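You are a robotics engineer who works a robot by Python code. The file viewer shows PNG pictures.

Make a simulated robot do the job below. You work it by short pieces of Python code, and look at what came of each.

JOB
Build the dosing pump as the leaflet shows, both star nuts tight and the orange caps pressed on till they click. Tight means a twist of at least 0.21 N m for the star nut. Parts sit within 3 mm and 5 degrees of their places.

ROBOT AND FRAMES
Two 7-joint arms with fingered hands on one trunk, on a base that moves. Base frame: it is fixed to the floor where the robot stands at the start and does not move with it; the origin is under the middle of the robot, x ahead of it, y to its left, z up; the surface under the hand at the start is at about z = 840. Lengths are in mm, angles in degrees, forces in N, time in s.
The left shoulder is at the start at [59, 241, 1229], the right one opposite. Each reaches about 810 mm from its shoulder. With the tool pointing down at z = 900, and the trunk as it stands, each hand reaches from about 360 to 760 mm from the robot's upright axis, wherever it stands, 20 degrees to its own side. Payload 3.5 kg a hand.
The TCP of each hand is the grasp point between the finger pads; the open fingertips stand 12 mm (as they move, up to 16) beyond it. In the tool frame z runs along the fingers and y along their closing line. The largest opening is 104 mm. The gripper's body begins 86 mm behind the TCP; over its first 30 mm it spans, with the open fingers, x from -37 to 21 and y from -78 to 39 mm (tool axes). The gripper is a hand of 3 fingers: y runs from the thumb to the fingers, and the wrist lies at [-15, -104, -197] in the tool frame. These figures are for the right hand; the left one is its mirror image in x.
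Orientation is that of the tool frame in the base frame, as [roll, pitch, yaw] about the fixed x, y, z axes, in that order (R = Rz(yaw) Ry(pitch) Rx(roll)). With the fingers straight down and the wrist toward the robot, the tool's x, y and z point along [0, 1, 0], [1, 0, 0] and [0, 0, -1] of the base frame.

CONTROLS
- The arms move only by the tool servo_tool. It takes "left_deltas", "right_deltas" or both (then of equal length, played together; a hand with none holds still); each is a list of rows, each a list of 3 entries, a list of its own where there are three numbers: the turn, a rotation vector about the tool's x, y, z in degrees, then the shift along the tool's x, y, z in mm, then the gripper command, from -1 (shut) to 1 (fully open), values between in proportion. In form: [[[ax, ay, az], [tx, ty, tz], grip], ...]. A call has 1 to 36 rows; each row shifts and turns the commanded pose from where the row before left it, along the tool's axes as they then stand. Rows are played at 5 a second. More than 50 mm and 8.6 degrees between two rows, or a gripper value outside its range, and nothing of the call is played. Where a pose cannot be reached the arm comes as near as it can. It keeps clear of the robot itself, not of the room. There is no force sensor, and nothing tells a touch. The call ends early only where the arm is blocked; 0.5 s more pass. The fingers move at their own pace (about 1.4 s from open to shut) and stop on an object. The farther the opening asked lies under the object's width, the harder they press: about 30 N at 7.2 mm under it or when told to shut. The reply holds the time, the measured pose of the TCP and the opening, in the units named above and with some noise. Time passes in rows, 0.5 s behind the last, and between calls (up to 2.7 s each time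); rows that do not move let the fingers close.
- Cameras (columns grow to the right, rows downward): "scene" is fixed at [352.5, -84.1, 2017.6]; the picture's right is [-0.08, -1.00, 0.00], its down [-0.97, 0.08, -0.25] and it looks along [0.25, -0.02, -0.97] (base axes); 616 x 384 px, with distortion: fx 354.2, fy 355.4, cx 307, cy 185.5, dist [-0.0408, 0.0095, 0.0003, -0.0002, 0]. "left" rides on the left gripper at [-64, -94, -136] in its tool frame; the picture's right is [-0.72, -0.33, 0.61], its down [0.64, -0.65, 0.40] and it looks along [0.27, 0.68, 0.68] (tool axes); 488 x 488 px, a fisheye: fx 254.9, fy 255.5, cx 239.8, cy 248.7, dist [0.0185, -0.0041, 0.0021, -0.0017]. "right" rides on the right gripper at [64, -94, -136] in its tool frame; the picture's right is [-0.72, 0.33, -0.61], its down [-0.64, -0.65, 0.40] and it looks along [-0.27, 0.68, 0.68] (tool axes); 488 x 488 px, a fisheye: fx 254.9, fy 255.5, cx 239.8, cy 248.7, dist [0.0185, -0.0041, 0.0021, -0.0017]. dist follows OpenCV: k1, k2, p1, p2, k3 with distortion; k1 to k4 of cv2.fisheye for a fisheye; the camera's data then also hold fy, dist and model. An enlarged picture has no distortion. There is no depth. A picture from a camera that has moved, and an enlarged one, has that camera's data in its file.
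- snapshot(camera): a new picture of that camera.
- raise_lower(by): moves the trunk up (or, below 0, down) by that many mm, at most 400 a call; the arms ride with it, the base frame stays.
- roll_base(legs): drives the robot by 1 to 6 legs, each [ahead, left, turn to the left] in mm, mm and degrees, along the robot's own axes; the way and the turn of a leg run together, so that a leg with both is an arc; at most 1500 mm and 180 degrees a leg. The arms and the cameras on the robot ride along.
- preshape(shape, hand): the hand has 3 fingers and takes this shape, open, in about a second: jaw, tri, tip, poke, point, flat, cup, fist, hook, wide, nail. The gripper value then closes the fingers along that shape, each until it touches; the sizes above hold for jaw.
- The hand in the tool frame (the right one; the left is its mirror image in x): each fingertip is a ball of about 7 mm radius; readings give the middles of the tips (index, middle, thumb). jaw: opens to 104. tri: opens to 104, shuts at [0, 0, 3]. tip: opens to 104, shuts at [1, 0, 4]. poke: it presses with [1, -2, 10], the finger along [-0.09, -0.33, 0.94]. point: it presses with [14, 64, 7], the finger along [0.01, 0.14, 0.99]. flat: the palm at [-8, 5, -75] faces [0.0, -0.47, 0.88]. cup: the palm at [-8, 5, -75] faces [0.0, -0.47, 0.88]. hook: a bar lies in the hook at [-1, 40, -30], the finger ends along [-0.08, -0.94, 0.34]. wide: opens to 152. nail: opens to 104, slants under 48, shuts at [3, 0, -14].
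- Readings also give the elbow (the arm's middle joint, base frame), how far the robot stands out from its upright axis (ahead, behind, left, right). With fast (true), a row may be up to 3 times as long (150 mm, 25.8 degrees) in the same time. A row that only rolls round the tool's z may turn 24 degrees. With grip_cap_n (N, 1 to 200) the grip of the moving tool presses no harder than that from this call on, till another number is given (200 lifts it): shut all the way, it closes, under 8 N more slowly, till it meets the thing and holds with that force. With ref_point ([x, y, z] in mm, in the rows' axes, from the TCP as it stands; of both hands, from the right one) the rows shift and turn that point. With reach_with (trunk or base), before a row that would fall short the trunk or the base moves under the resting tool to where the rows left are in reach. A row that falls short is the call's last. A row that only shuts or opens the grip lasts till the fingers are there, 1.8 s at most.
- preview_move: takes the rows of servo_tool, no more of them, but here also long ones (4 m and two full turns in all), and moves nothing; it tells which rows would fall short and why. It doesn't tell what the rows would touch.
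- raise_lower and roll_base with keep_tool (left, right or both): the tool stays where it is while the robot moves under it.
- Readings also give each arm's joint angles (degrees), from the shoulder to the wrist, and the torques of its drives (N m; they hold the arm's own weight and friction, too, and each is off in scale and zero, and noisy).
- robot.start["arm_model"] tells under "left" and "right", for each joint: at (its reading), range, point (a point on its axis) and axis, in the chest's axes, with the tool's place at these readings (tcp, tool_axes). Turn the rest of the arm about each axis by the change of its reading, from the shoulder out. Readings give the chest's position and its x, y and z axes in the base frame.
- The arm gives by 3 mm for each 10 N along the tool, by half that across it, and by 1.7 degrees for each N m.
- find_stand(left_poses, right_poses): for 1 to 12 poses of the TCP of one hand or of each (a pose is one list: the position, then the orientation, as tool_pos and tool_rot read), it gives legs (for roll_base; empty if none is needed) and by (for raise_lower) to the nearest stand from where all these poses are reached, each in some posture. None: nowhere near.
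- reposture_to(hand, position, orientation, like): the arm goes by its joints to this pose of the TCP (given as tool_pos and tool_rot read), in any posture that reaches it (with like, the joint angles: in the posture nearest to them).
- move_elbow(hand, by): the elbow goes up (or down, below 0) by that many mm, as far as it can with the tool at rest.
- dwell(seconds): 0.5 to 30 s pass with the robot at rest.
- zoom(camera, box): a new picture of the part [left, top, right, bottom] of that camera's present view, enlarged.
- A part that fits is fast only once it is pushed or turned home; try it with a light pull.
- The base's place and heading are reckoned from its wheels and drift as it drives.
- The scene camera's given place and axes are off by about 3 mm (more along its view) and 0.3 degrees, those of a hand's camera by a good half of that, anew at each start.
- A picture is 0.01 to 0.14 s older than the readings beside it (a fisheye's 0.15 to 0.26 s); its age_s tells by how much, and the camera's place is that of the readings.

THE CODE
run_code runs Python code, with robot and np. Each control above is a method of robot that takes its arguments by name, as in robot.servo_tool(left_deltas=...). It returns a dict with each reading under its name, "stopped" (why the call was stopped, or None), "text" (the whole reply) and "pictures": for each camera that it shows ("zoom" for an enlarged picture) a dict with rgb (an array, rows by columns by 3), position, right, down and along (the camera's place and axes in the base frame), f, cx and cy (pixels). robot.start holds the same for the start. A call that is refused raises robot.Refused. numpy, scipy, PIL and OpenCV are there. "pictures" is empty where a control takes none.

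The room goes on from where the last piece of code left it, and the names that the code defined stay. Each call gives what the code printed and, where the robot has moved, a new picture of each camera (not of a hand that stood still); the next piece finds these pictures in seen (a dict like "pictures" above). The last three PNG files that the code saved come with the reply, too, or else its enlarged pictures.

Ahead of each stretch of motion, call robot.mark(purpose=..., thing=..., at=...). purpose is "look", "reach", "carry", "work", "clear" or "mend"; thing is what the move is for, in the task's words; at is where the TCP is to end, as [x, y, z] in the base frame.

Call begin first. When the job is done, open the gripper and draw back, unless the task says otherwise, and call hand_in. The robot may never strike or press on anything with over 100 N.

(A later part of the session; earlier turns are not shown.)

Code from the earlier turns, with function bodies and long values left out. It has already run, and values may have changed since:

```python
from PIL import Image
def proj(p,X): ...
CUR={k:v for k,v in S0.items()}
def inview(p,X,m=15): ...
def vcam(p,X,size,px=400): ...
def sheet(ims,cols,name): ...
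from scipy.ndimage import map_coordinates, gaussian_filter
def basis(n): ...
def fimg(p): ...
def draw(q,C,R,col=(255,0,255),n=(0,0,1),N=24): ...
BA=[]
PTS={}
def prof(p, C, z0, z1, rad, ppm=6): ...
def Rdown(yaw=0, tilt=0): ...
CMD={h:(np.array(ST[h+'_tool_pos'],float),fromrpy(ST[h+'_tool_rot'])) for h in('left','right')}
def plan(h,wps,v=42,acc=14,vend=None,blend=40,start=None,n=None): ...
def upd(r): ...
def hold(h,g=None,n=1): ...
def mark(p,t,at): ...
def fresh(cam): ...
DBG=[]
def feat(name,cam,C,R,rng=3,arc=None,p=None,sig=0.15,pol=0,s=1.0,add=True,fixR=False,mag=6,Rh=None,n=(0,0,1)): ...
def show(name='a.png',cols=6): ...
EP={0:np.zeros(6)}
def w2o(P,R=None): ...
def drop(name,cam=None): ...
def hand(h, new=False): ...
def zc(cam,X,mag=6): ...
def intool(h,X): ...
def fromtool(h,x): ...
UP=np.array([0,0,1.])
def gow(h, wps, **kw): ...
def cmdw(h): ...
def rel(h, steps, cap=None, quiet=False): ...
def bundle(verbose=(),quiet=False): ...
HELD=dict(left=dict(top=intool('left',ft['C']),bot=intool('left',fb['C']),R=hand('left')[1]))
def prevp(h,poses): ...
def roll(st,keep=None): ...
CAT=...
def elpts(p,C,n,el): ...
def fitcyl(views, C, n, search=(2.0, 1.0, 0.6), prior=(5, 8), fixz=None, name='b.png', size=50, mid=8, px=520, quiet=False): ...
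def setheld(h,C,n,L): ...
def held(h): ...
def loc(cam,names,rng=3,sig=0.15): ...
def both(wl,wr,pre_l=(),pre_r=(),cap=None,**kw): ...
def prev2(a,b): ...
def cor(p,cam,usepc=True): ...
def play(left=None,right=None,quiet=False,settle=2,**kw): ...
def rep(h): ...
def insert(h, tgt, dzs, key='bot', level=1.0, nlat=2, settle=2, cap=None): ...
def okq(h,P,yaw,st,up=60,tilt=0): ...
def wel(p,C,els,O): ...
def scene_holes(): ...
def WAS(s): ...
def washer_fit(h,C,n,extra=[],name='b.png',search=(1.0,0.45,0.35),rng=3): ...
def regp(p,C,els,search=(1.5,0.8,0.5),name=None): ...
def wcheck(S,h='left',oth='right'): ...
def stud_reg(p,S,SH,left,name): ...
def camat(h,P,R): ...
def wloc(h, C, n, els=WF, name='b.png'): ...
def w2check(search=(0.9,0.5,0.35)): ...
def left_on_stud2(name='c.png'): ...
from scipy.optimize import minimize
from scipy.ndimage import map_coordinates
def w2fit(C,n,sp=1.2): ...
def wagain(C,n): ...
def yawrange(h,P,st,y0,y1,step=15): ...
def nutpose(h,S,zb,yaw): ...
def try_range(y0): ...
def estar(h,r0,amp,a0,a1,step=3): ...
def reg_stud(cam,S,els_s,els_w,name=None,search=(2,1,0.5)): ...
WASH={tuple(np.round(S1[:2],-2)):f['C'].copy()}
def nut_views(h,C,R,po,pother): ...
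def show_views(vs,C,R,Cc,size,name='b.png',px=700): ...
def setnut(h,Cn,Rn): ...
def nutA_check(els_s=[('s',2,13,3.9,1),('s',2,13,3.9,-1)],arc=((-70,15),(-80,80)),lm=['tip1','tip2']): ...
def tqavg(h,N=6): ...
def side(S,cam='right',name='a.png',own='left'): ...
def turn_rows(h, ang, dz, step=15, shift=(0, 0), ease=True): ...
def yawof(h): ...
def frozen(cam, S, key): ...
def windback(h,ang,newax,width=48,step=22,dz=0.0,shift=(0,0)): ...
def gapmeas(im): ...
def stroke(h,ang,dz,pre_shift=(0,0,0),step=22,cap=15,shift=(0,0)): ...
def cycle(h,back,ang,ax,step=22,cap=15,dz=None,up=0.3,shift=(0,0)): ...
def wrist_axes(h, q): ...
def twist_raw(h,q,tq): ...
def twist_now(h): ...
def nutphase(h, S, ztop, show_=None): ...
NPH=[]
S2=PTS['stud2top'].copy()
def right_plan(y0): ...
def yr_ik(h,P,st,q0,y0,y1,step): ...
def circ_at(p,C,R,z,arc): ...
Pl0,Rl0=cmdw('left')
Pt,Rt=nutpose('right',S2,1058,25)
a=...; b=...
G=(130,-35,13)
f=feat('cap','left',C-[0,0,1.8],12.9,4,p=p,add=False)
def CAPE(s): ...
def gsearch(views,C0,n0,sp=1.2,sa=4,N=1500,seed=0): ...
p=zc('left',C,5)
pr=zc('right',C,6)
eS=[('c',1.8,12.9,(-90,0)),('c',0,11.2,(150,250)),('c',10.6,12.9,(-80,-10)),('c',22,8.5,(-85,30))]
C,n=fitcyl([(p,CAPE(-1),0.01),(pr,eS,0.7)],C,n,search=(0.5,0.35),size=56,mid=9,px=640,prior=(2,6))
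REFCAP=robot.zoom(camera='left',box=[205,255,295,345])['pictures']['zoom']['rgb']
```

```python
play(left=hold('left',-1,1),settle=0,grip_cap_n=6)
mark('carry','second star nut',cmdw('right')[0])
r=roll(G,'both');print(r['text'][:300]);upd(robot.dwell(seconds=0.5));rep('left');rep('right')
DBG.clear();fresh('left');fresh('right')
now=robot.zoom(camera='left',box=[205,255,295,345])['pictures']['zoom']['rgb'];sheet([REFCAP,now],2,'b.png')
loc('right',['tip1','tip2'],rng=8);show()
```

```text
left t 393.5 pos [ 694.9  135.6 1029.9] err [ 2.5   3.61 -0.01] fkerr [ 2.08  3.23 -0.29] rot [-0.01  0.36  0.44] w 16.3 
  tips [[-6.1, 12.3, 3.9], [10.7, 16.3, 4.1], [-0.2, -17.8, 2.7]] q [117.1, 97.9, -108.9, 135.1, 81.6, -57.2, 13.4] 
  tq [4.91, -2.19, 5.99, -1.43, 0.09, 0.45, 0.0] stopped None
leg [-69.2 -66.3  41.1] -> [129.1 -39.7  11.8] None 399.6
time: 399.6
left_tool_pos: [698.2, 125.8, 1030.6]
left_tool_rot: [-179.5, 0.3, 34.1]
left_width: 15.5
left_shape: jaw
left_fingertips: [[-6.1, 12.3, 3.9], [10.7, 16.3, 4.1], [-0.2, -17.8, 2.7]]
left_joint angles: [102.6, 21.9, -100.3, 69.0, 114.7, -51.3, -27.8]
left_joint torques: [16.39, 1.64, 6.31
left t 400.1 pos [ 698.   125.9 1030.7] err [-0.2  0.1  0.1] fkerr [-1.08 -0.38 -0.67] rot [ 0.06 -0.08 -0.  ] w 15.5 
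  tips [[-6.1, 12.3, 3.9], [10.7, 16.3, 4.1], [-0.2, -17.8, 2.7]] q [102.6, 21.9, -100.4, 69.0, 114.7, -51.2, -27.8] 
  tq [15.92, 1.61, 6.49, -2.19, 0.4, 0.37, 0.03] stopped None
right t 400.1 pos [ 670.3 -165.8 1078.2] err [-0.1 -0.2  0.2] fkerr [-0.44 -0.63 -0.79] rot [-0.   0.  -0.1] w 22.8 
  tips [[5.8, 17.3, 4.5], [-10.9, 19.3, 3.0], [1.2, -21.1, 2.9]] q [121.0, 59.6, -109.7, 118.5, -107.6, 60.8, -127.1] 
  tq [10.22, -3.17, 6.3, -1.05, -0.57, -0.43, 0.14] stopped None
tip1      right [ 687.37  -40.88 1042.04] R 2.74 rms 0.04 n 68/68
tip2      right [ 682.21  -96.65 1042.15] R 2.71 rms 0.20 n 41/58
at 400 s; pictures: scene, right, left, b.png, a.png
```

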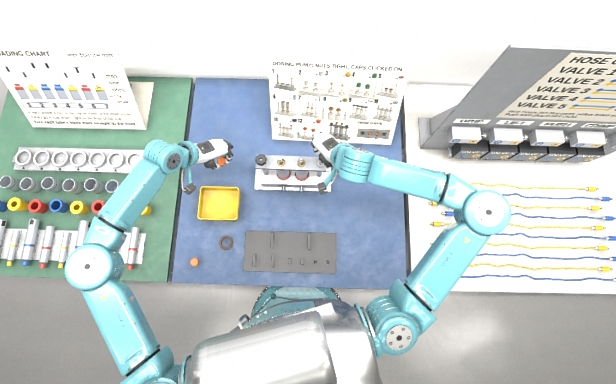

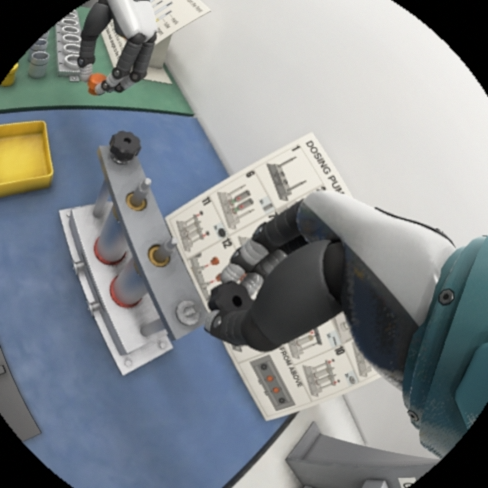

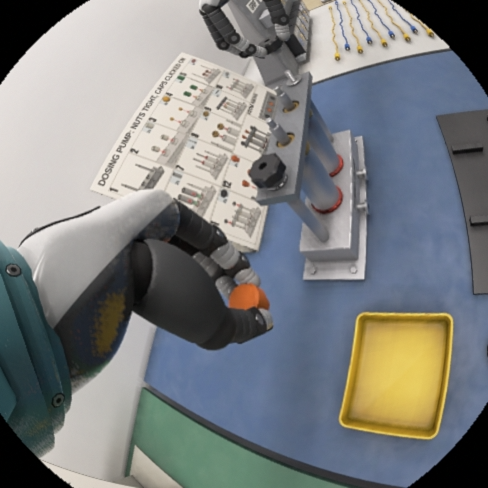

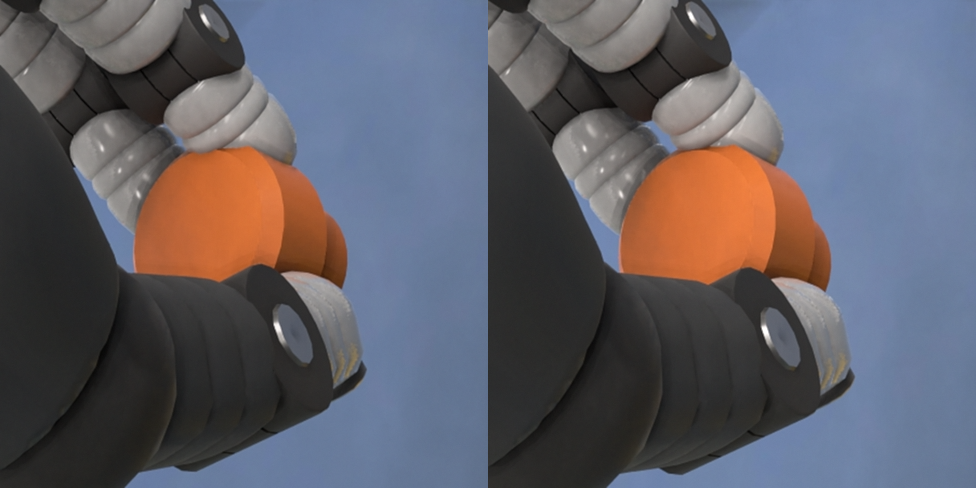

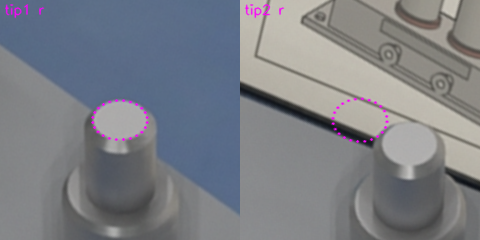

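```python
import inspect
drop('tip2','right');bundle([],True)
print(EP[7])
fresh('left');fresh('right');fresh('scene')
DBG.clear()
ims=[]
for cam in ['right','left']:
    p=cor(CUR[cam],cam);print(cam,p['position'])
    for n in ['tip1','tip2','stud2top']:
        print(n,inview(p,PTS[n],25),proj(p,PTS[n][None])[0])
        try:
            q=vcam(zc(cam,PTS[n],6),PTS[n],40,400);q['rgb']=np.ascontiguousarray(q['rgb']);draw(q,PTS[n],CAT[n][0]);ims.append(q['rgb'])
        except Exception as e: print(e);ims.append(np.zeros((400,400,3),np.uint8))
sheet(ims,3,'a.png')
sheet([CUR['left']['rgb'],CUR['right']['rgb']],2,'b.png')
```

```text
epoch [-2.24  3.78  0.   -0.   -0.    0.11]
last pose corr [-0.01 -0.01 -0.01  0.   -0.    0.  ]
[-2.24  3.78  0.   -0.   -0.    0.11]
right [ 555.14 -141.22 1212.91]
tip1 True [148.21 180.64]
tip2 True [175.74 239.91]
stud2top True [198.29 306.49]
left [ 591.42  170.35 1166.2 ]
tip1 True [268.31 120.51]
tip2 True [275.41  88.15]
stud2top True [286.4   72.04]
at 400 s; pictures: a.png, b.png
```

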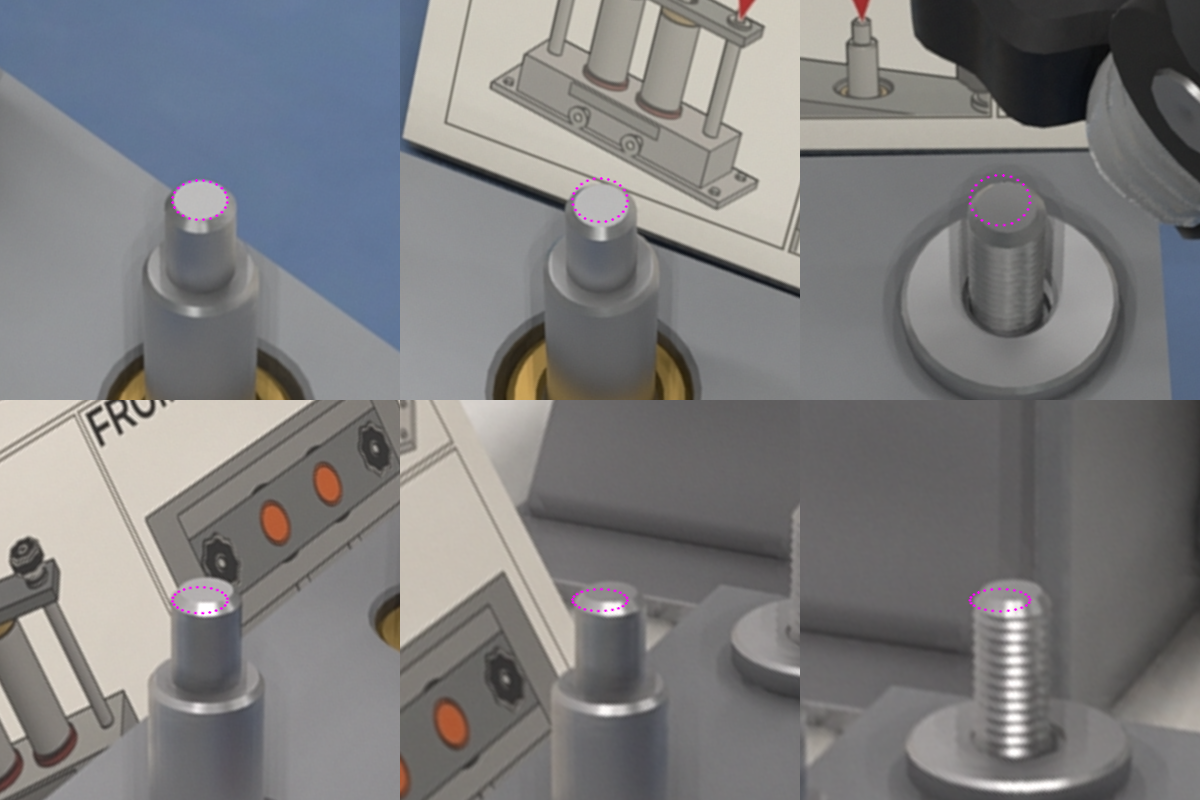

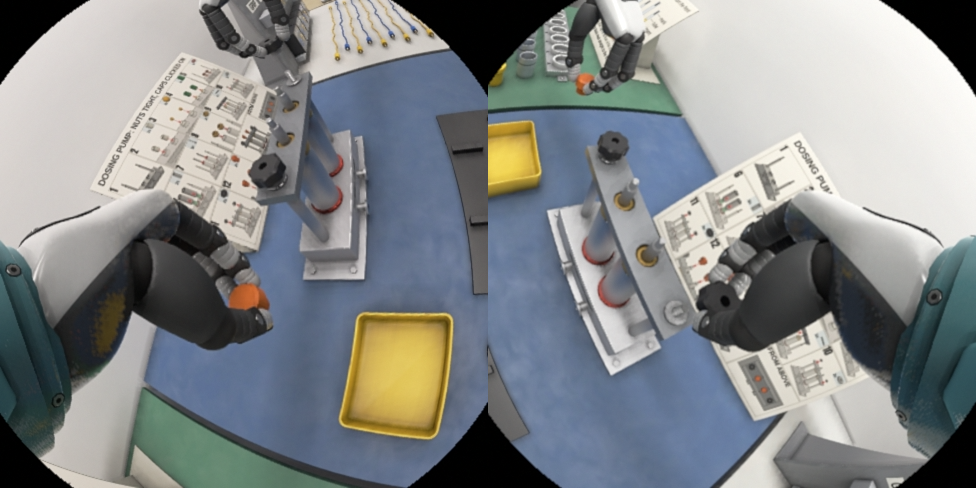

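```python
DBG.clear()
loc('right',['tip1','tip2','stud2top'],rng=0.7)
loc('left',['tip1'],rng=1.2)
show('a.png')
bundle([],True)
print(EP[7],PTS['tip1'],PTS['tip2'],PTS['stud2top'],S2)
print(hand('right'),held('right'))
C,n=held('right')
import dis
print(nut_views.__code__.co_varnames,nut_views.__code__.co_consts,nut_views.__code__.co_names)
ims=[]
for cam in ['right','left']:
    q=vcam(zc(cam,C-[0,0,8],6),C-[0,0,8],70,600);ims.append(np.clip(255*(q['rgb']/255.)**0.7,0,255).astype(np.uint8))
sheet(ims,2,'b.png')
```

```text
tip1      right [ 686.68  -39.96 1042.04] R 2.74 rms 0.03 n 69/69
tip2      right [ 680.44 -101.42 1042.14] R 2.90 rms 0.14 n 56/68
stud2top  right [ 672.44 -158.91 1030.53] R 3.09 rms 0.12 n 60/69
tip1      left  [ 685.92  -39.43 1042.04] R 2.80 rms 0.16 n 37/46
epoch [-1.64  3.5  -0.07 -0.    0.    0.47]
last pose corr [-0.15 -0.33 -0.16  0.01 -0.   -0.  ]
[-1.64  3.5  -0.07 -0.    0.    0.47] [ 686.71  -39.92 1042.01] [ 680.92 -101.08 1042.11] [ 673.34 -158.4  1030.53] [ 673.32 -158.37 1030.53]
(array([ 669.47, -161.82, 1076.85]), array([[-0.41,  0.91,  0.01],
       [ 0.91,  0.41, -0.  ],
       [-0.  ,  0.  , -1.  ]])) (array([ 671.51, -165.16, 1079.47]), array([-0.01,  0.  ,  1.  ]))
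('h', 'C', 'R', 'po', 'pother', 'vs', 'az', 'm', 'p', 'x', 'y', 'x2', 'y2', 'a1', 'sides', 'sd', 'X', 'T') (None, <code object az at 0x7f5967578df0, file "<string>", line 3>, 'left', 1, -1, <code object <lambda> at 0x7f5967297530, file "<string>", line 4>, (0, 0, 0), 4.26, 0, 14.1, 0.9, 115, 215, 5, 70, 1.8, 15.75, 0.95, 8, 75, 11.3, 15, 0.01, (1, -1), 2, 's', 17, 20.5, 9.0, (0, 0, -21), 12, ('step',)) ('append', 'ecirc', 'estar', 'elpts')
at 400 s; pictures: a.png, b.png
```

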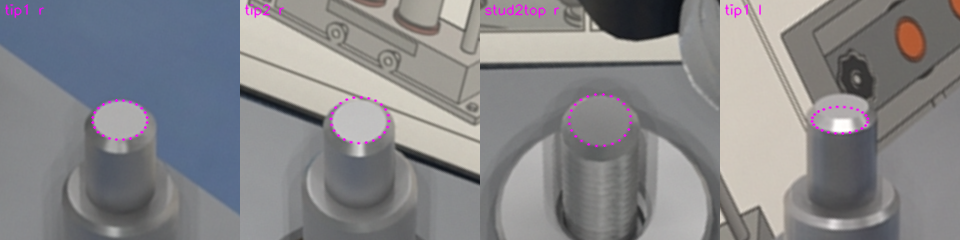

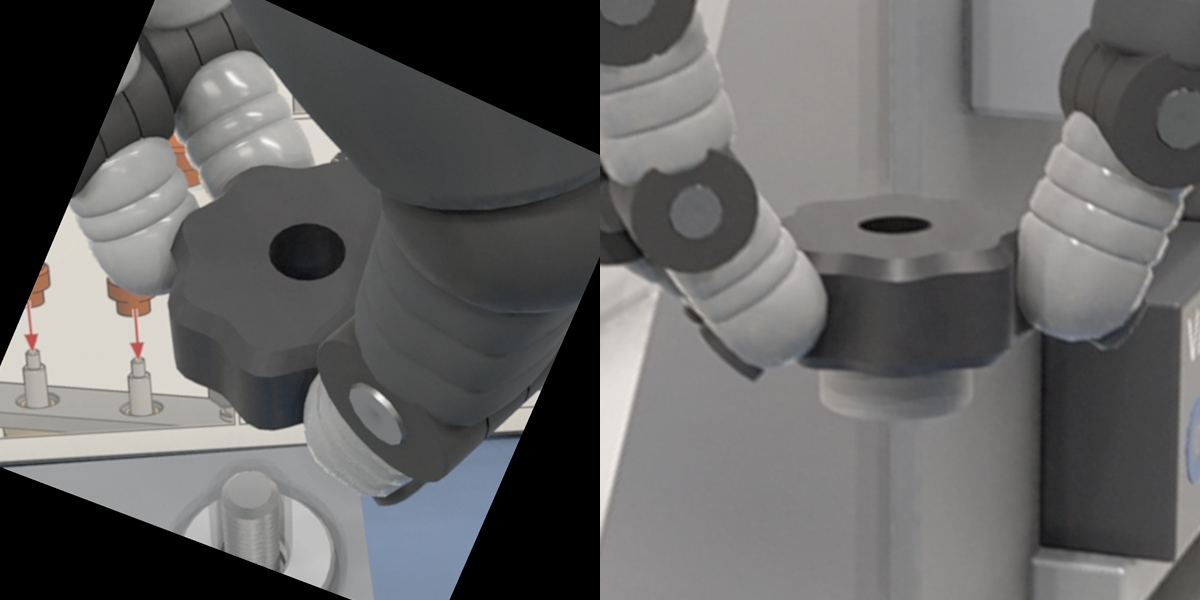

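```python
drop('tip1','left');bundle([],True)
print([(b['name'],b['cam']) for b in BA[-5:]])
DBG.clear()
C,n=held('right')
NPH.clear()
print(nutphase('right',C,C[2]))
pl=left_on_stud2('c.png')
pr=zc('right',C-[0,0,8],6);pl_=zc('left',C-[0,0,8],6)
Image.fromarray(NPH[-1]).save('a.png')
for y0 in (40,50,60):
    P,R=nutpose('right',S2,1034,y0)
    ps=[w2o(P,R)+(-1,)]
    sv=CMD['right'];CMD['right']=w2o(P-[0,0,16],R)
    ps+=turn_rows('right',345,1,step=15,ease=False);CMD['right']=sv
    print(y0,prevp('right',ps)[:300])
```

```text
epoch [-1.59  3.74 -0.14 -0.    0.    0.47]
last pose corr [-0.36  0.22  0.37 -0.01 -0.   -0.  ]
[('tip1', 'left'), ('tip2', 'left'), ('tip1', 'right'), ('tip2', 'right'), ('stud2top', 'right')]
h         right [ 671.8  -166.04 1079.44] R 4.29 rms 0.03 n 72/72
(15.0, 35.8)
  reg [ 0.27 -0.52  1.42]
40 every row is in reach
50 every row is in reach
60 right hand would fall short: row 1 (row 1: joint 7 at its end (1 is at the shoulder); short by 5.0 mm and 7.0 degrees; another posture of the arm reaches the last pose; with reach_with the robot looks for a place from which the rows are in reach)
at 400 s; pictures: scene, c.png, a.png
```

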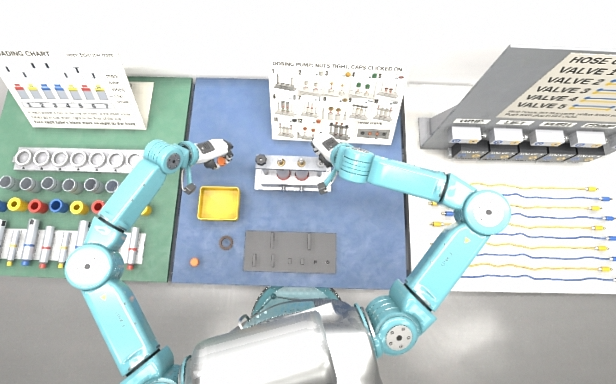

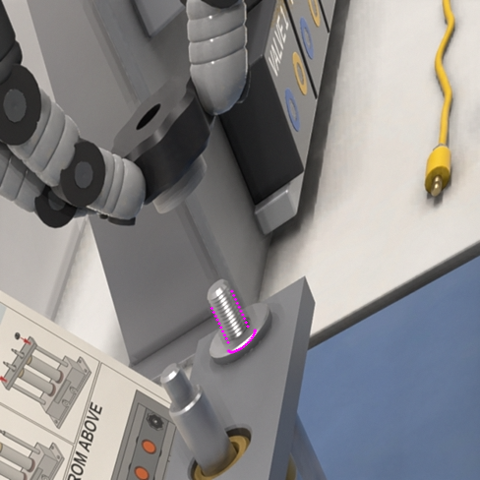

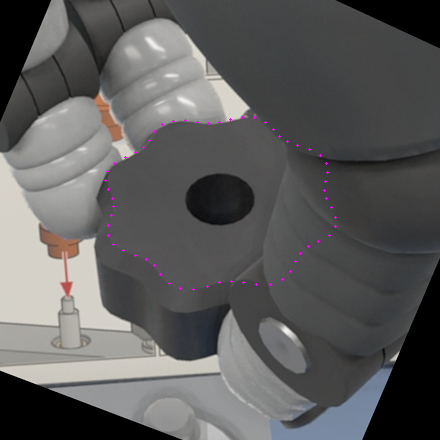

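```python
print(held('right'))
S2=PTS['stud2top'].copy()
P,R=nutpose('right',S2,1035,45)
mark('carry','star nut onto the right stud',P)
ps=plan('right',gow('right',[(P+[0,0,8],R),(P,R)]),v=14,acc=6,blend=6)
print(len(ps),prevp('right',ps))
r=play(right=ps,settle=3,grip_cap_n=15)
rep('right')
fresh('left');fresh('right')
C,n=held('right');print(C,n)
ims=[]
for cam in ['right','left']:
    q=vcam(zc(cam,S2+[0,0,8],6),S2+[0,0,8],70,600);ims.append(np.clip(255*(q['rgb']/255.)**0.7,0,255).astype(np.uint8))
sheet(ims,2,'b.png')
```

```text
(array([ 671.53, -165.13, 1079.44]), array([-0.01,  0.  ,  1.  ]))
11 every row is in reach
right t 403.0 pos [ 670.3 -162.1 1052.6] err [-0.58 -1.79 -0.94] fkerr [-0.44  0.15 -0.91] rot [-0.07  0.22 -0.23] w 22.8 
  tips [[5.8, 17.3, 4.5], [-10.9, 19.3, 3.0], [1.2, -21.1, 2.9]] q [115.5, 61.2, -108.6, 112.6, -95.1, 50.0, -158.1] 
  tq [10.74, -2.22, 6.55, -0.85, -0.26, -0.59, 0.16] stopped None
right t 403.0 pos [ 670.3 -162.1 1052.6] err [-0.58 -1.79 -0.94] fkerr [-0.44  0.15 -0.91] rot [-0.07  0.22 -0.23] w 22.8 
  tips [[5.8, 17.3, 4.5], [-10.9, 19.3, 3.0], [1.2, -21.1, 2.9]] q [115.5, 61.2, -108.6, 112.6, -95.1, 50.0, -158.1] 
  tq [10.74, -2.22, 6.55, -0.85, -0.26, -0.59, 0.16] stopped None
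[ 673.35 -159.72 1055.03] [ 0. -0.  1.]
at 403 s; pictures: scene, right, b.png
```

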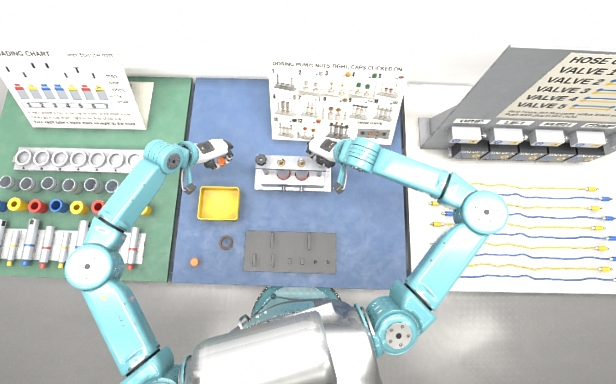

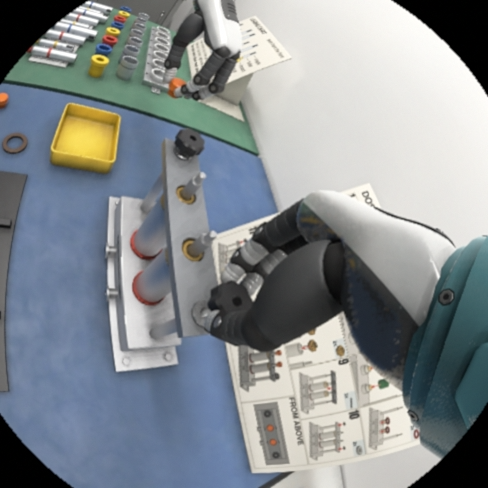

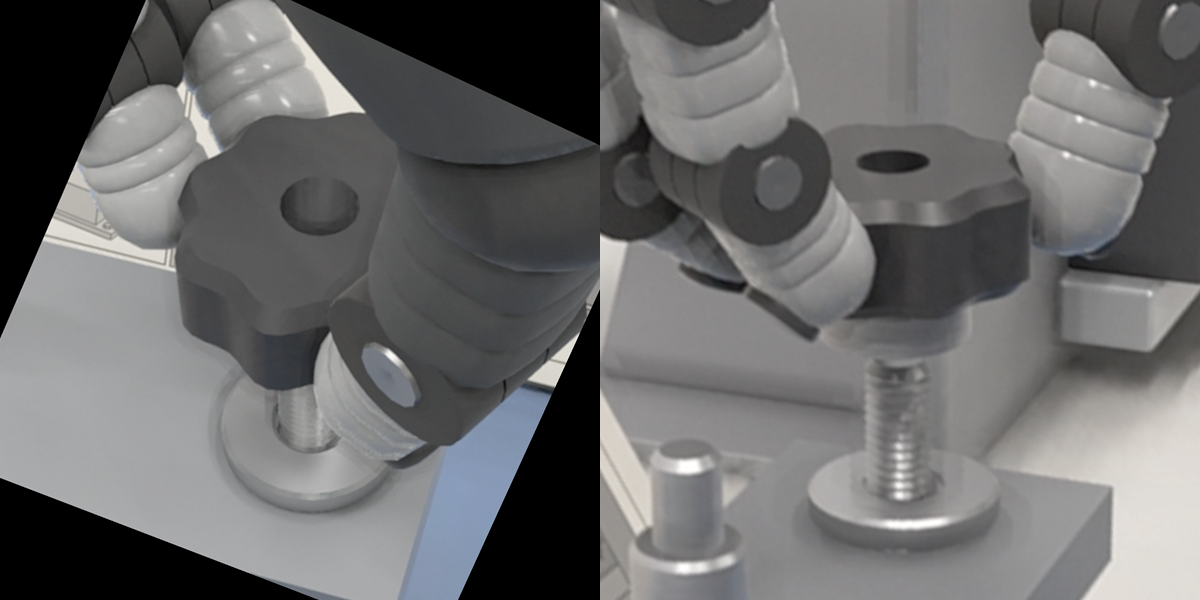

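```python
print(WASH)
DBG.clear()
loc('right',['tip1','tip2'],rng=1.5);show('c.png');bundle([],True)
C,n=held('right');print('held',C,n,'S2',PTS['stud2top'])
pr=zc('right',S2+[0,0,8],6);pl=zc('left',S2+[0,0,8],6)
f=feat('h','right',C,4.26,3,p=pr,add=False)
# profile pictures
a=prof(pr,S2,1005,1062,25,ppm=12);b=prof(pl,S2,1005,1062,25,ppm=12)
g=lambda im:np.clip(255*(im/255.)**0.7,0,255).astype(np.uint8)
sheet([g(a),g(b)],2,'a.png')
print(pr['position'],pl['position'])
```

```text
{(np.float64(700.0), np.float64(0.0)): array([ 692.71,   15.93, 1014.41])}
tip1      right [ 687.21  -40.84 1042.08] R 2.74 rms 0.04 n 67/70
tip2      right [ 681.06 -102.12 1042.17] R 2.74 rms 0.09 n 61/66
epoch [-1.79  4.1  -0.15 -0.    0.    0.57]
last pose corr [-0.25 -0.43  0.06  0.   -0.01 -0.01]
held [ 673.19 -158.74 1055.  ] [ 0. -0.  1.] S2 [ 673.35 -158.4  1030.54]
h         right [ 673.73 -159.46 1055.  ] R 4.31 rms 0.03 n 63/63
[ 558.35 -177.54 1188.77] [ 590.17  170.6  1166.04]
at 403 s; pictures: c.png, a.png
```

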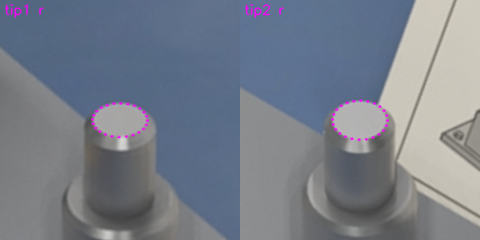

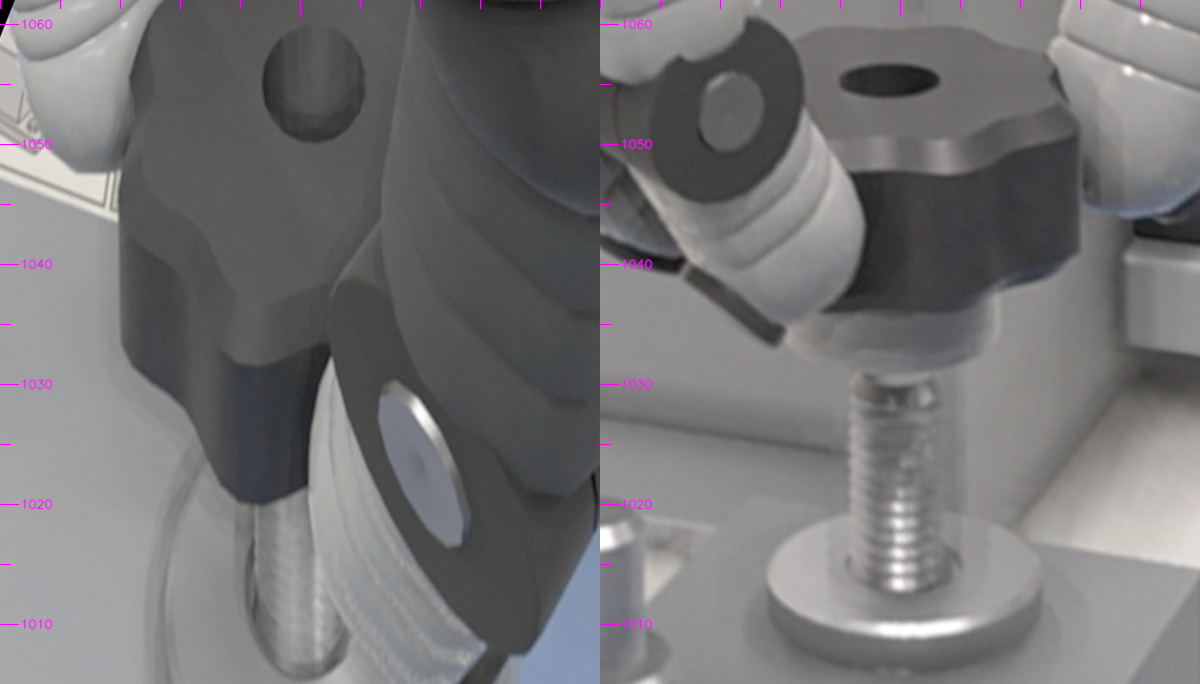

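```python
setheld('right',np.r_[S2[:2]+[0.65,-0.9],1055.1],UP,21.)
print(HELD['right'])
mark('carry','star nut onto the right stud',[S2[0]-2.7,S2[1]+2.7,1046])
r=insert('right',[S2[0],S2[1],1028.0],[0,0.1,0.3,0.55,0.8,1],settle=3,cap=15)
fresh('left');fresh('right')
def sv2(name='a.png',z0=1005,z1=1062):
    pr=zc('right',S2+[0,0,8],6);pl=zc('left',S2+[0,0,4],6)
    a=prof(pr,S2,z0,z1,25,ppm=12);b=prof(pl,S2,z0,z1,25,ppm=12)
    g=lambda im:np.clip(255*(im/255.)**0.7,0,255).astype(np.uint8)
    sheet([g(a),g(b)],2,name)
sv2();print(held('right'))
```

```text
{'top': array([-4.84,  0.66, -2.71]), 'bot': array([-4.88,  0.71, 18.29]), 'n': array([ 0., -0., -1.]), 'L': 21.0}
right t 404.9 pos [ 670.  -160.2 1047.3] err [-0.24 -0.79 -0.14] fkerr [-1.21 -0.45 -1.85] rot [-0.07  0.2  -0.23] w 22.8 
  tips [[5.8, 17.3, 4.5], [-10.9, 18.8, 4.2], [1.2, -21.1, 2.9]] q [114.7, 61.3, -108.9, 113.0, -96.2, 49.3, -157.5] 
  tq [10.55, -2.66, 6.25, -0.71, -0.3, -0.5, 0.12] stopped None
(array([ 673.42, -158.79, 1049.28]), array([0., 0., 1.]))
at 405 s; pictures: scene, right, a.png
```

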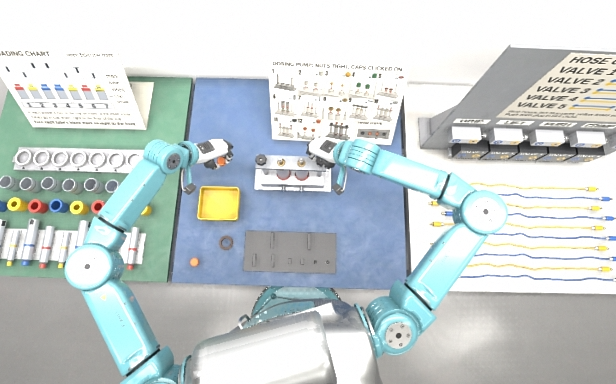

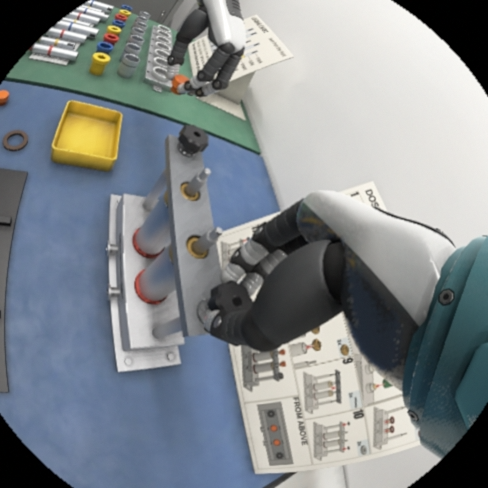

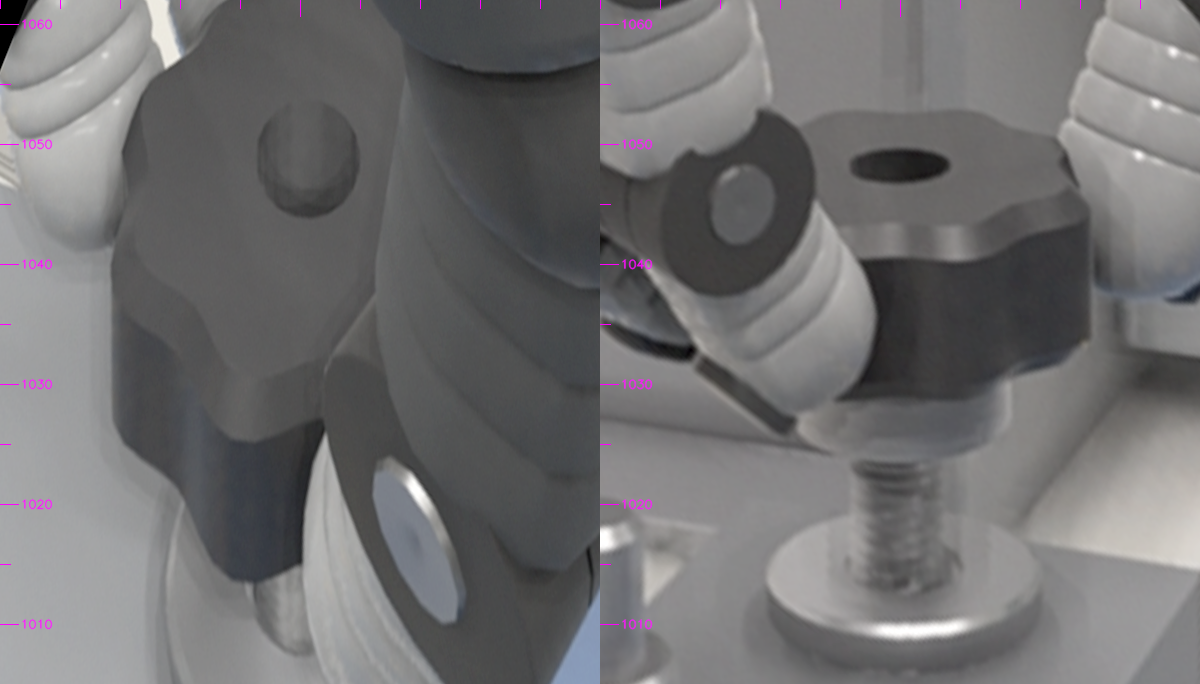

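```python
r=rel('right',[[0,0.1,-1.5],[0,0.2,-4],[0,0.3,-6.5],[0,0.3,-8.2],[0,0.3,-9.0]],cap=15)
r=play(right=hold('right'),settle=0,quiet=True,grip_cap_n=15) if False else None
fresh('left');fresh('right');sv2();print(held('right'),twist_now('right'))
```

```text
right t 406.4 pos [ 671.  -159.9 1038. ] err [ 0.76 -0.79 -0.44] fkerr [-1.02 -0.19 -0.56] rot [ 0.    0.13 -0.23] w 23.0 
  tips [[5.8, 17.3, 4.5], [-11.1, 19.0, 3.0], [-0.2, -20.4, 4.0]] q [113.7, 61.2, -109.2, 113.1, -97.6, 48.4, -156.8] 
  tq [9.59, -2.37, 5.75, -0.53, -0.18, -0.49, 0.1] stopped None
(array([ 673.9 , -158.28, 1040.64]), array([-0., -0.,  1.])) -0.038848031636898206
at 406 s; pictures: scene, right, a.png
```

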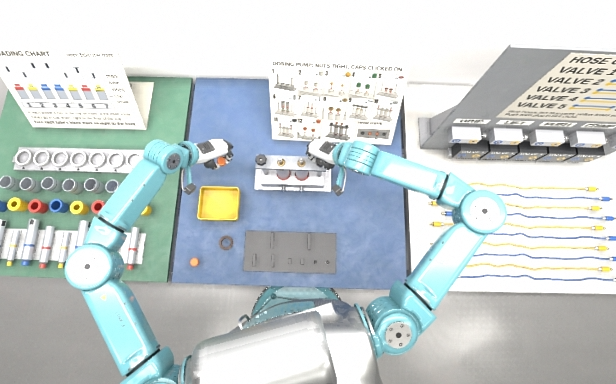

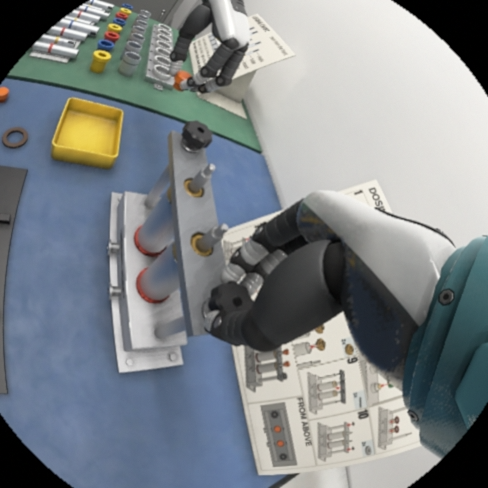

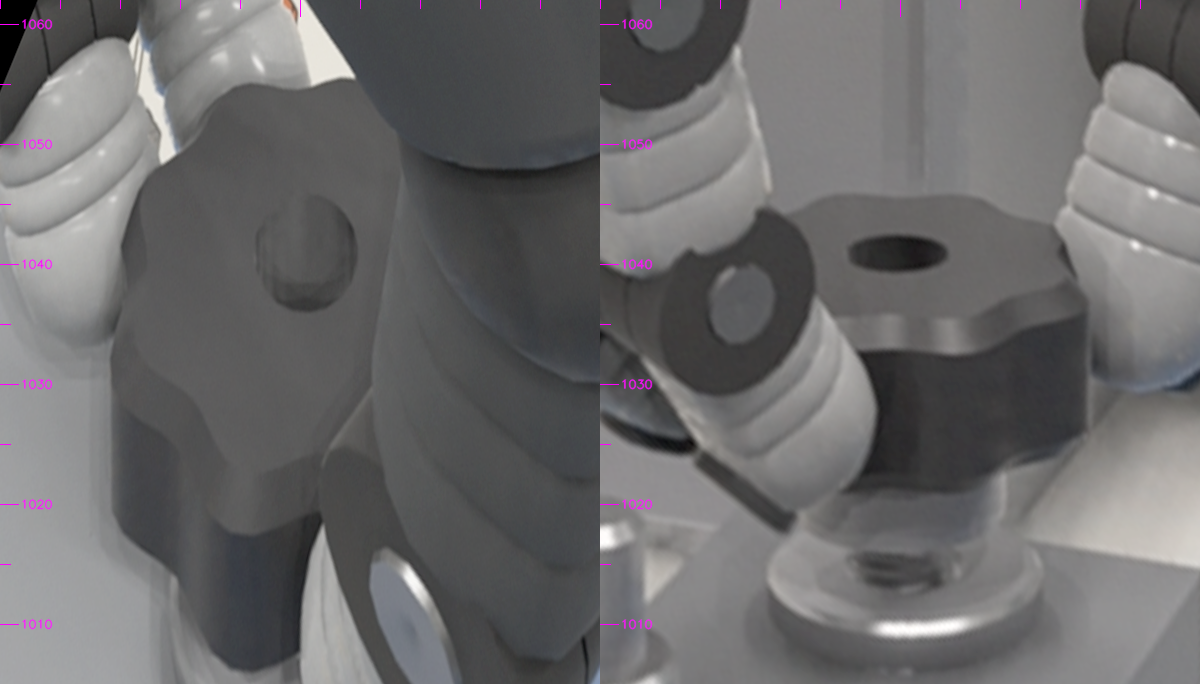

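```python
H2=frozen('left',S2,'nutB');
print(nutphase('right',S2,1040.7))
mark('work','star nut on the right stud, screw it down',[S2[0],S2[1],1037])
ps=turn_rows('right',335,1.5,step=20)
print(len(ps),prevp('right',ps))
r=play(right=ps,settle=2,grip_cap_n=15)
fresh('left');fresh('right')
H2=frozen('left',S2,'nutB');sheet(H2[-2:],2,'a.png');print([gapmeas(i) for i in H2])
print(held('right'),twist_now('right'),yawof('right'))
print(nutphase('right',S2,1039.5));sheet(NPH[-2:],2,'b.png')
```

```text
h         right [ 673.79 -158.8  1040.7 ] R 4.32 rms 0.06 n 60/61
(35.0, 35.2)
18 every row is in reach
right t 410.5 pos [ 669.  -161.1 1037. ] err [-0.34 -0.08  0.06] fkerr [-0.78  0.98  0.39] rot [ 0.02  0.31 -0.33] w 23.3 
  tips [[6.0, 16.1, 2.4], [-11.7, 17.5, 2.9], [-0.2, -20.4, 4.0]] q [127.4, 54.6, -130.6, 102.4, -57.4, 38.6, 151.0] 
  tq [10.8, -3.69, 5.35, -1.47, -0.22, -0.89, 0.1] stopped None
[(np.float64(85.8), np.float64(401.9), np.float64(31.61)), (np.float64(183.7), np.float64(401.5), np.float64(21.78))]
(array([ 672.71, -157.4 , 1038.93]), array([ 0., -0.,  1.])) 0.10612523247383487 70.09607310062191
h         right [ 673.09 -158.82 1039.5 ] R 4.28 rms 0.10 n 61/65
(15.0, 35.1)
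at 411 s; pictures: scene, right, a.png, b.png
```

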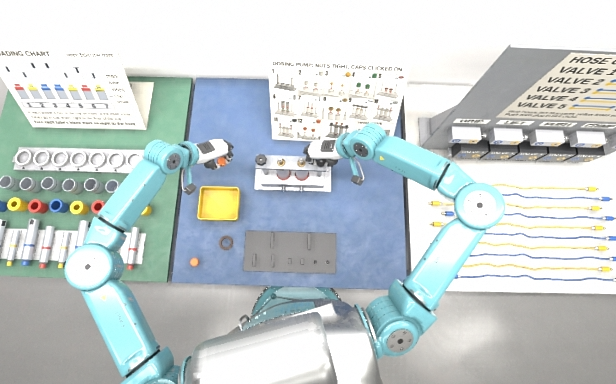

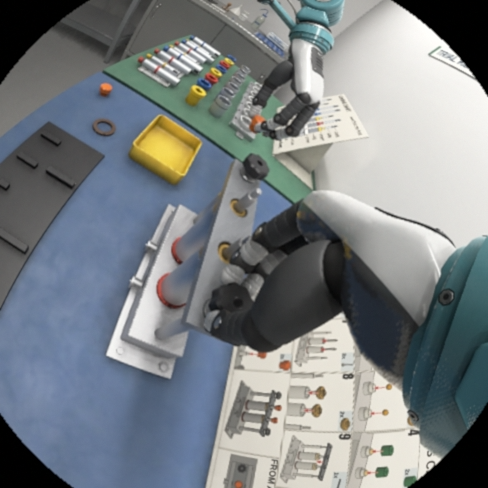

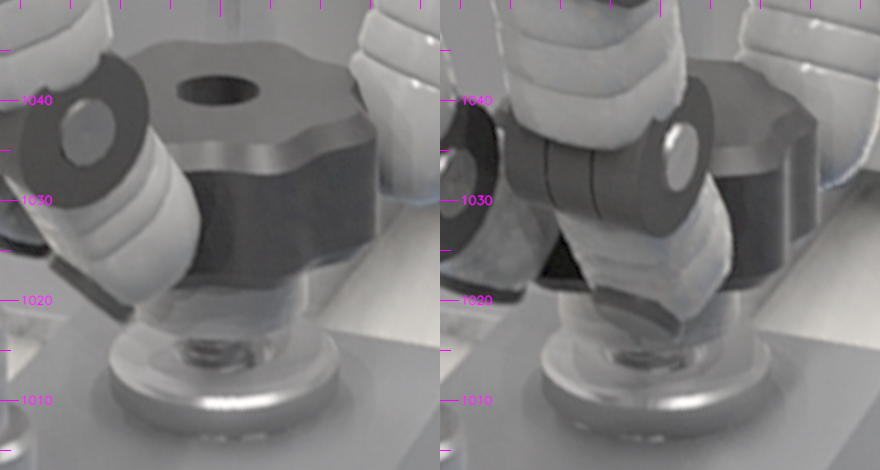

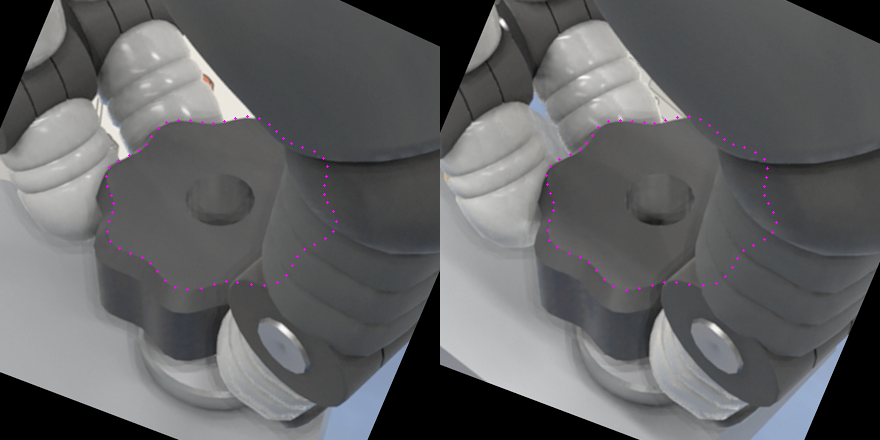

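```python
Pc,Rc=cmdw('right');A=Pc+Rc@HELD['right']['top'];print('cmd axis',A,'S2',S2,'hand-cmd',hand('right')[0]-Pc)
ps=windback('right',315,(-3.8,-0.5),dz=0.5,shift=tuple((S2-A)[:2]*0.7))
print(len(ps),prevp('right',ps))
r=play(right=ps,settle=1,grip_cap_n=15)
fresh('left');fresh('right')
H2=frozen('left',S2,'nutB');sheet([H2[0],H2[-1]],2,'a.png');print([gapmeas(i) for i in H2])
print(held('right'),twist_now('right'),yawof('right'))
print(nutphase('right',S2,1039.5));sheet(NPH[-2:],2,'b.png')
```

```text
cmd axis [ 673.43 -157.24 1039.5 ] S2 [ 673.32 -158.38 1030.56] hand-cmd [-0.73 -0.14 -0.55]
17 every row is in reach
right t 415.6 pos [ 673.7 -159.5 1035.1] err [ 0.81 -0.28 -2.34] fkerr [ 0.63 -0.84 -1.3 ] rot [-0.05  0.08 -0.03] w 48.0 
  tips [[6.2, 31.6, 3.9], [-11.2, 31.7, 3.9], [0.1, -31.6, 3.0]] q [123.2, 56.3, -121.5, 118.0, -112.7, 51.7, -121.9] 
  tq [11.25, -2.73, 6.17, -1.45, -0.45, -0.41, 0.1] stopped None
[(np.float64(85.8), np.float64(401.9), np.float64(31.61)), (np.float64(183.7), np.float64(401.5), np.float64(21.78)), (np.float64(106.1), np.float64(401.1), np.float64(29.5))]
(array([ 673.9 , -158.34, 1038.06]), array([-0.,  0.,  1.])) -0.07206352487170364 25.09607310062189
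h         right [ 672.82 -158.23 1039.5 ] R 4.24 rms 0.11 n 67/69
(15.5, 35.4)
at 416 s; pictures: scene, right, a.png, b.png
```

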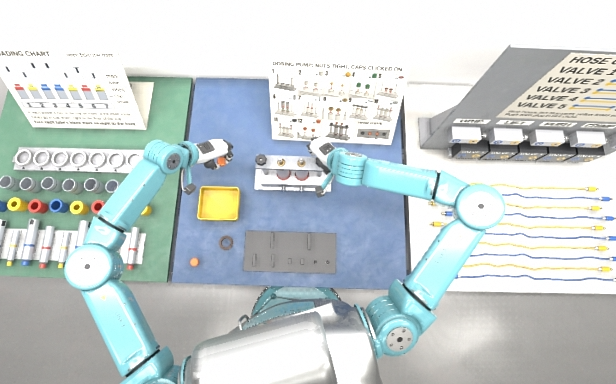

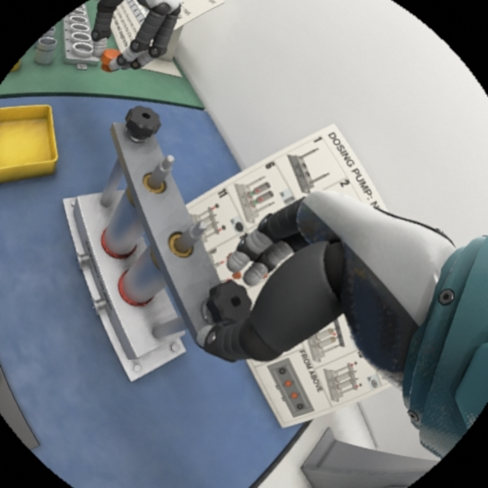

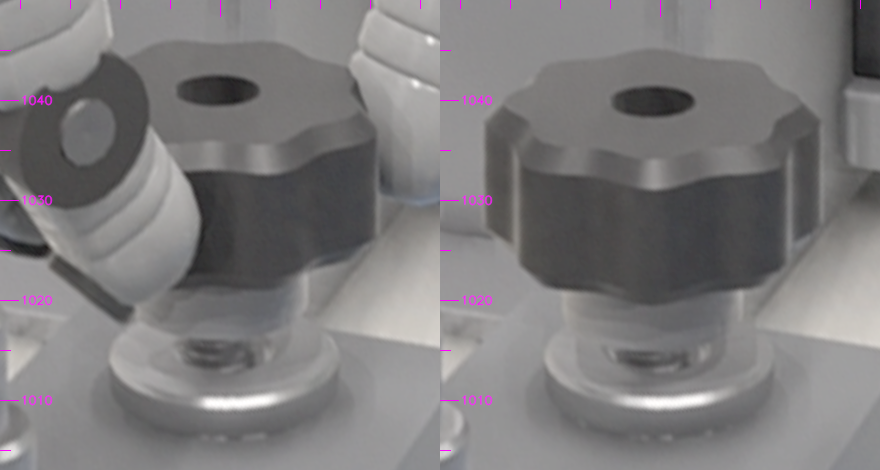

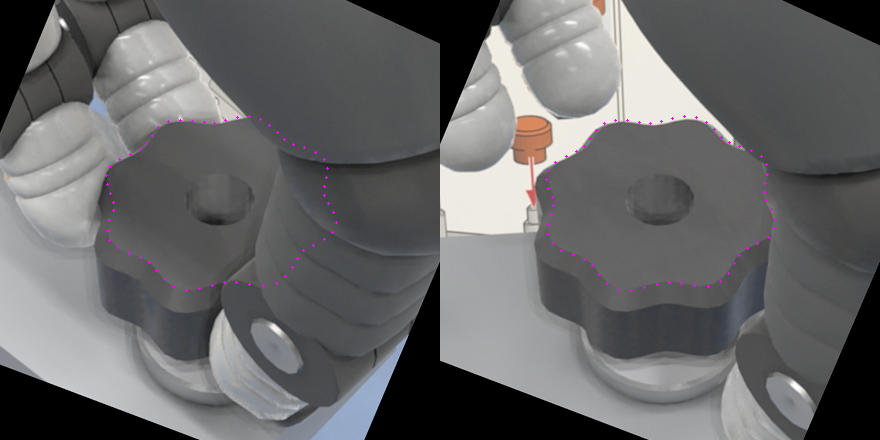

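```python
r=stroke('right',315,1.1,pre_shift=(0.2,-0.5,-0.9))
fresh('right');print('tw',twist_now('right'),nutphase('right',S2,1038.6),held('right')[0])
Pc,Rc=cmdw('right');print('cmd axis',Pc+Rc@HELD['right']['top'])
```

```text
right t 420.8 pos [ 669.9 -161.2 1036.1] err [-0.19 -0.09 -1.14] fkerr [-0.63 -0.3  -1.36] rot [-0.12 -0.07 -0.13] w 24.1 
  tips [[6.6, 16.6, 2.8], [-11.5, 19.3, 4.7], [0.2, -20.8, 3.6]] q [126.4, 55.4, -128.6, 102.5, -59.0, 39.8, 151.8] 
  tq [10.42, -3.47, 5.49, -1.6, -0.1, -0.5, 0.06] stopped None
h         right [ 673.53 -157.71 1038.6 ] R 4.31 rms 0.11 n 60/66
tw -0.004954644146986459 (17.5, 37.6) [ 672.47 -158.12 1038.71]
cmd axis [ 672.81 -158.07 1039.8 ]
at 421 s; pictures: scene, right, 1866_zoom.png
```

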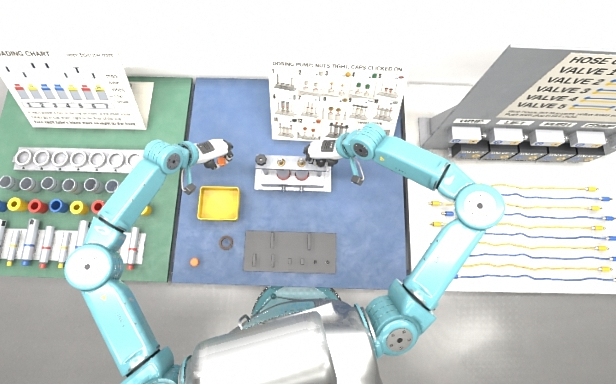

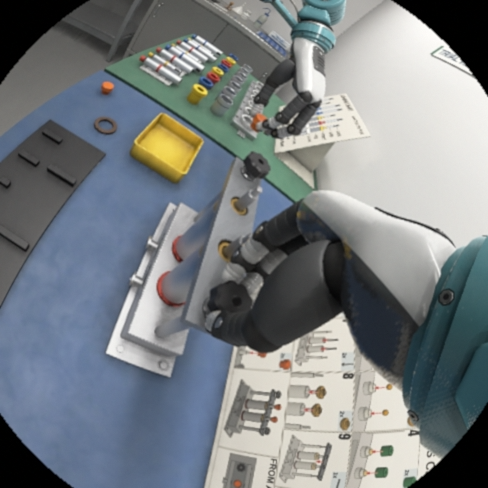

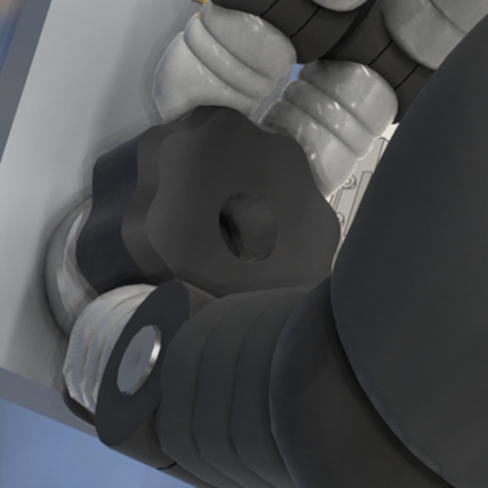

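```python
r=cycle('right',315,315,(-3.6,-0.6),up=0.3,shift=(0.3,-0.2))
fresh('right');print('tw',twist_now('right'),nutphase('right',S2,1037.5),held('right')[0])
if abs(twist_now('right'))<0.15:
    r=cycle('right',315,315,(-3.6,-0.6),up=0.3)
    fresh('right');print('tw',twist_now('right'),nutphase('right',S2,1036.4),held('right')[0])
fresh('left');H2=frozen('left',S2,'nutB');sheet([H2[2],H2[-1]],2,'a.png')
```

```text
right t 430.4 pos [ 671.7 -161.9 1032.8] err [ 1.09 -0.61 -3.35] fkerr [ 0.64 -1.23 -2.13] rot [ 0.04  0.09 -0.13] w 24.0 
  tips [[5.5, 17.7, 4.1], [-11.5, 19.3, 4.7], [0.2, -20.8, 3.6]] q [126.7, 55.2, -129.6, 102.1, -57.8, 39.2, 150.5] 
  tq [12.33, -3.07, 6.42, -1.64, -0.02, -0.5, 0.06] stopped None
h         right [ 673.19 -158.92 1037.5 ] R 4.30 rms 0.13 n 65/69
tw -0.027259870213714385 (16.0, 36.0) [ 673.77 -159.33 1035.57]
right t 440.5 pos [ 670.4 -161.8 1033.8] err [-0.21 -0.51 -1.26] fkerr [-0.44 -0.81 -2.07] rot [0.07 0.18 0.17] w 22.5 
  tips [[7.4, 18.0, 3.9], [-11.0, 20.2, 4.1], [1.4, -19.6, 2.5]] q [126.5, 55.2, -129.6, 102.1, -57.4, 39.2, 149.8] 
  tq [10.78, -3.08, 5.18, -1.03, 0.06, -0.09, 0.11] stopped None
h         right [ 674.04 -157.83 1036.4 ] R 4.27 rms 0.15 n 54/65
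tw -0.002262135704739099 (15.5, 35.2) [ 672.6  -159.14 1036.3 ]
at 441 s; pictures: scene, right, a.png
```

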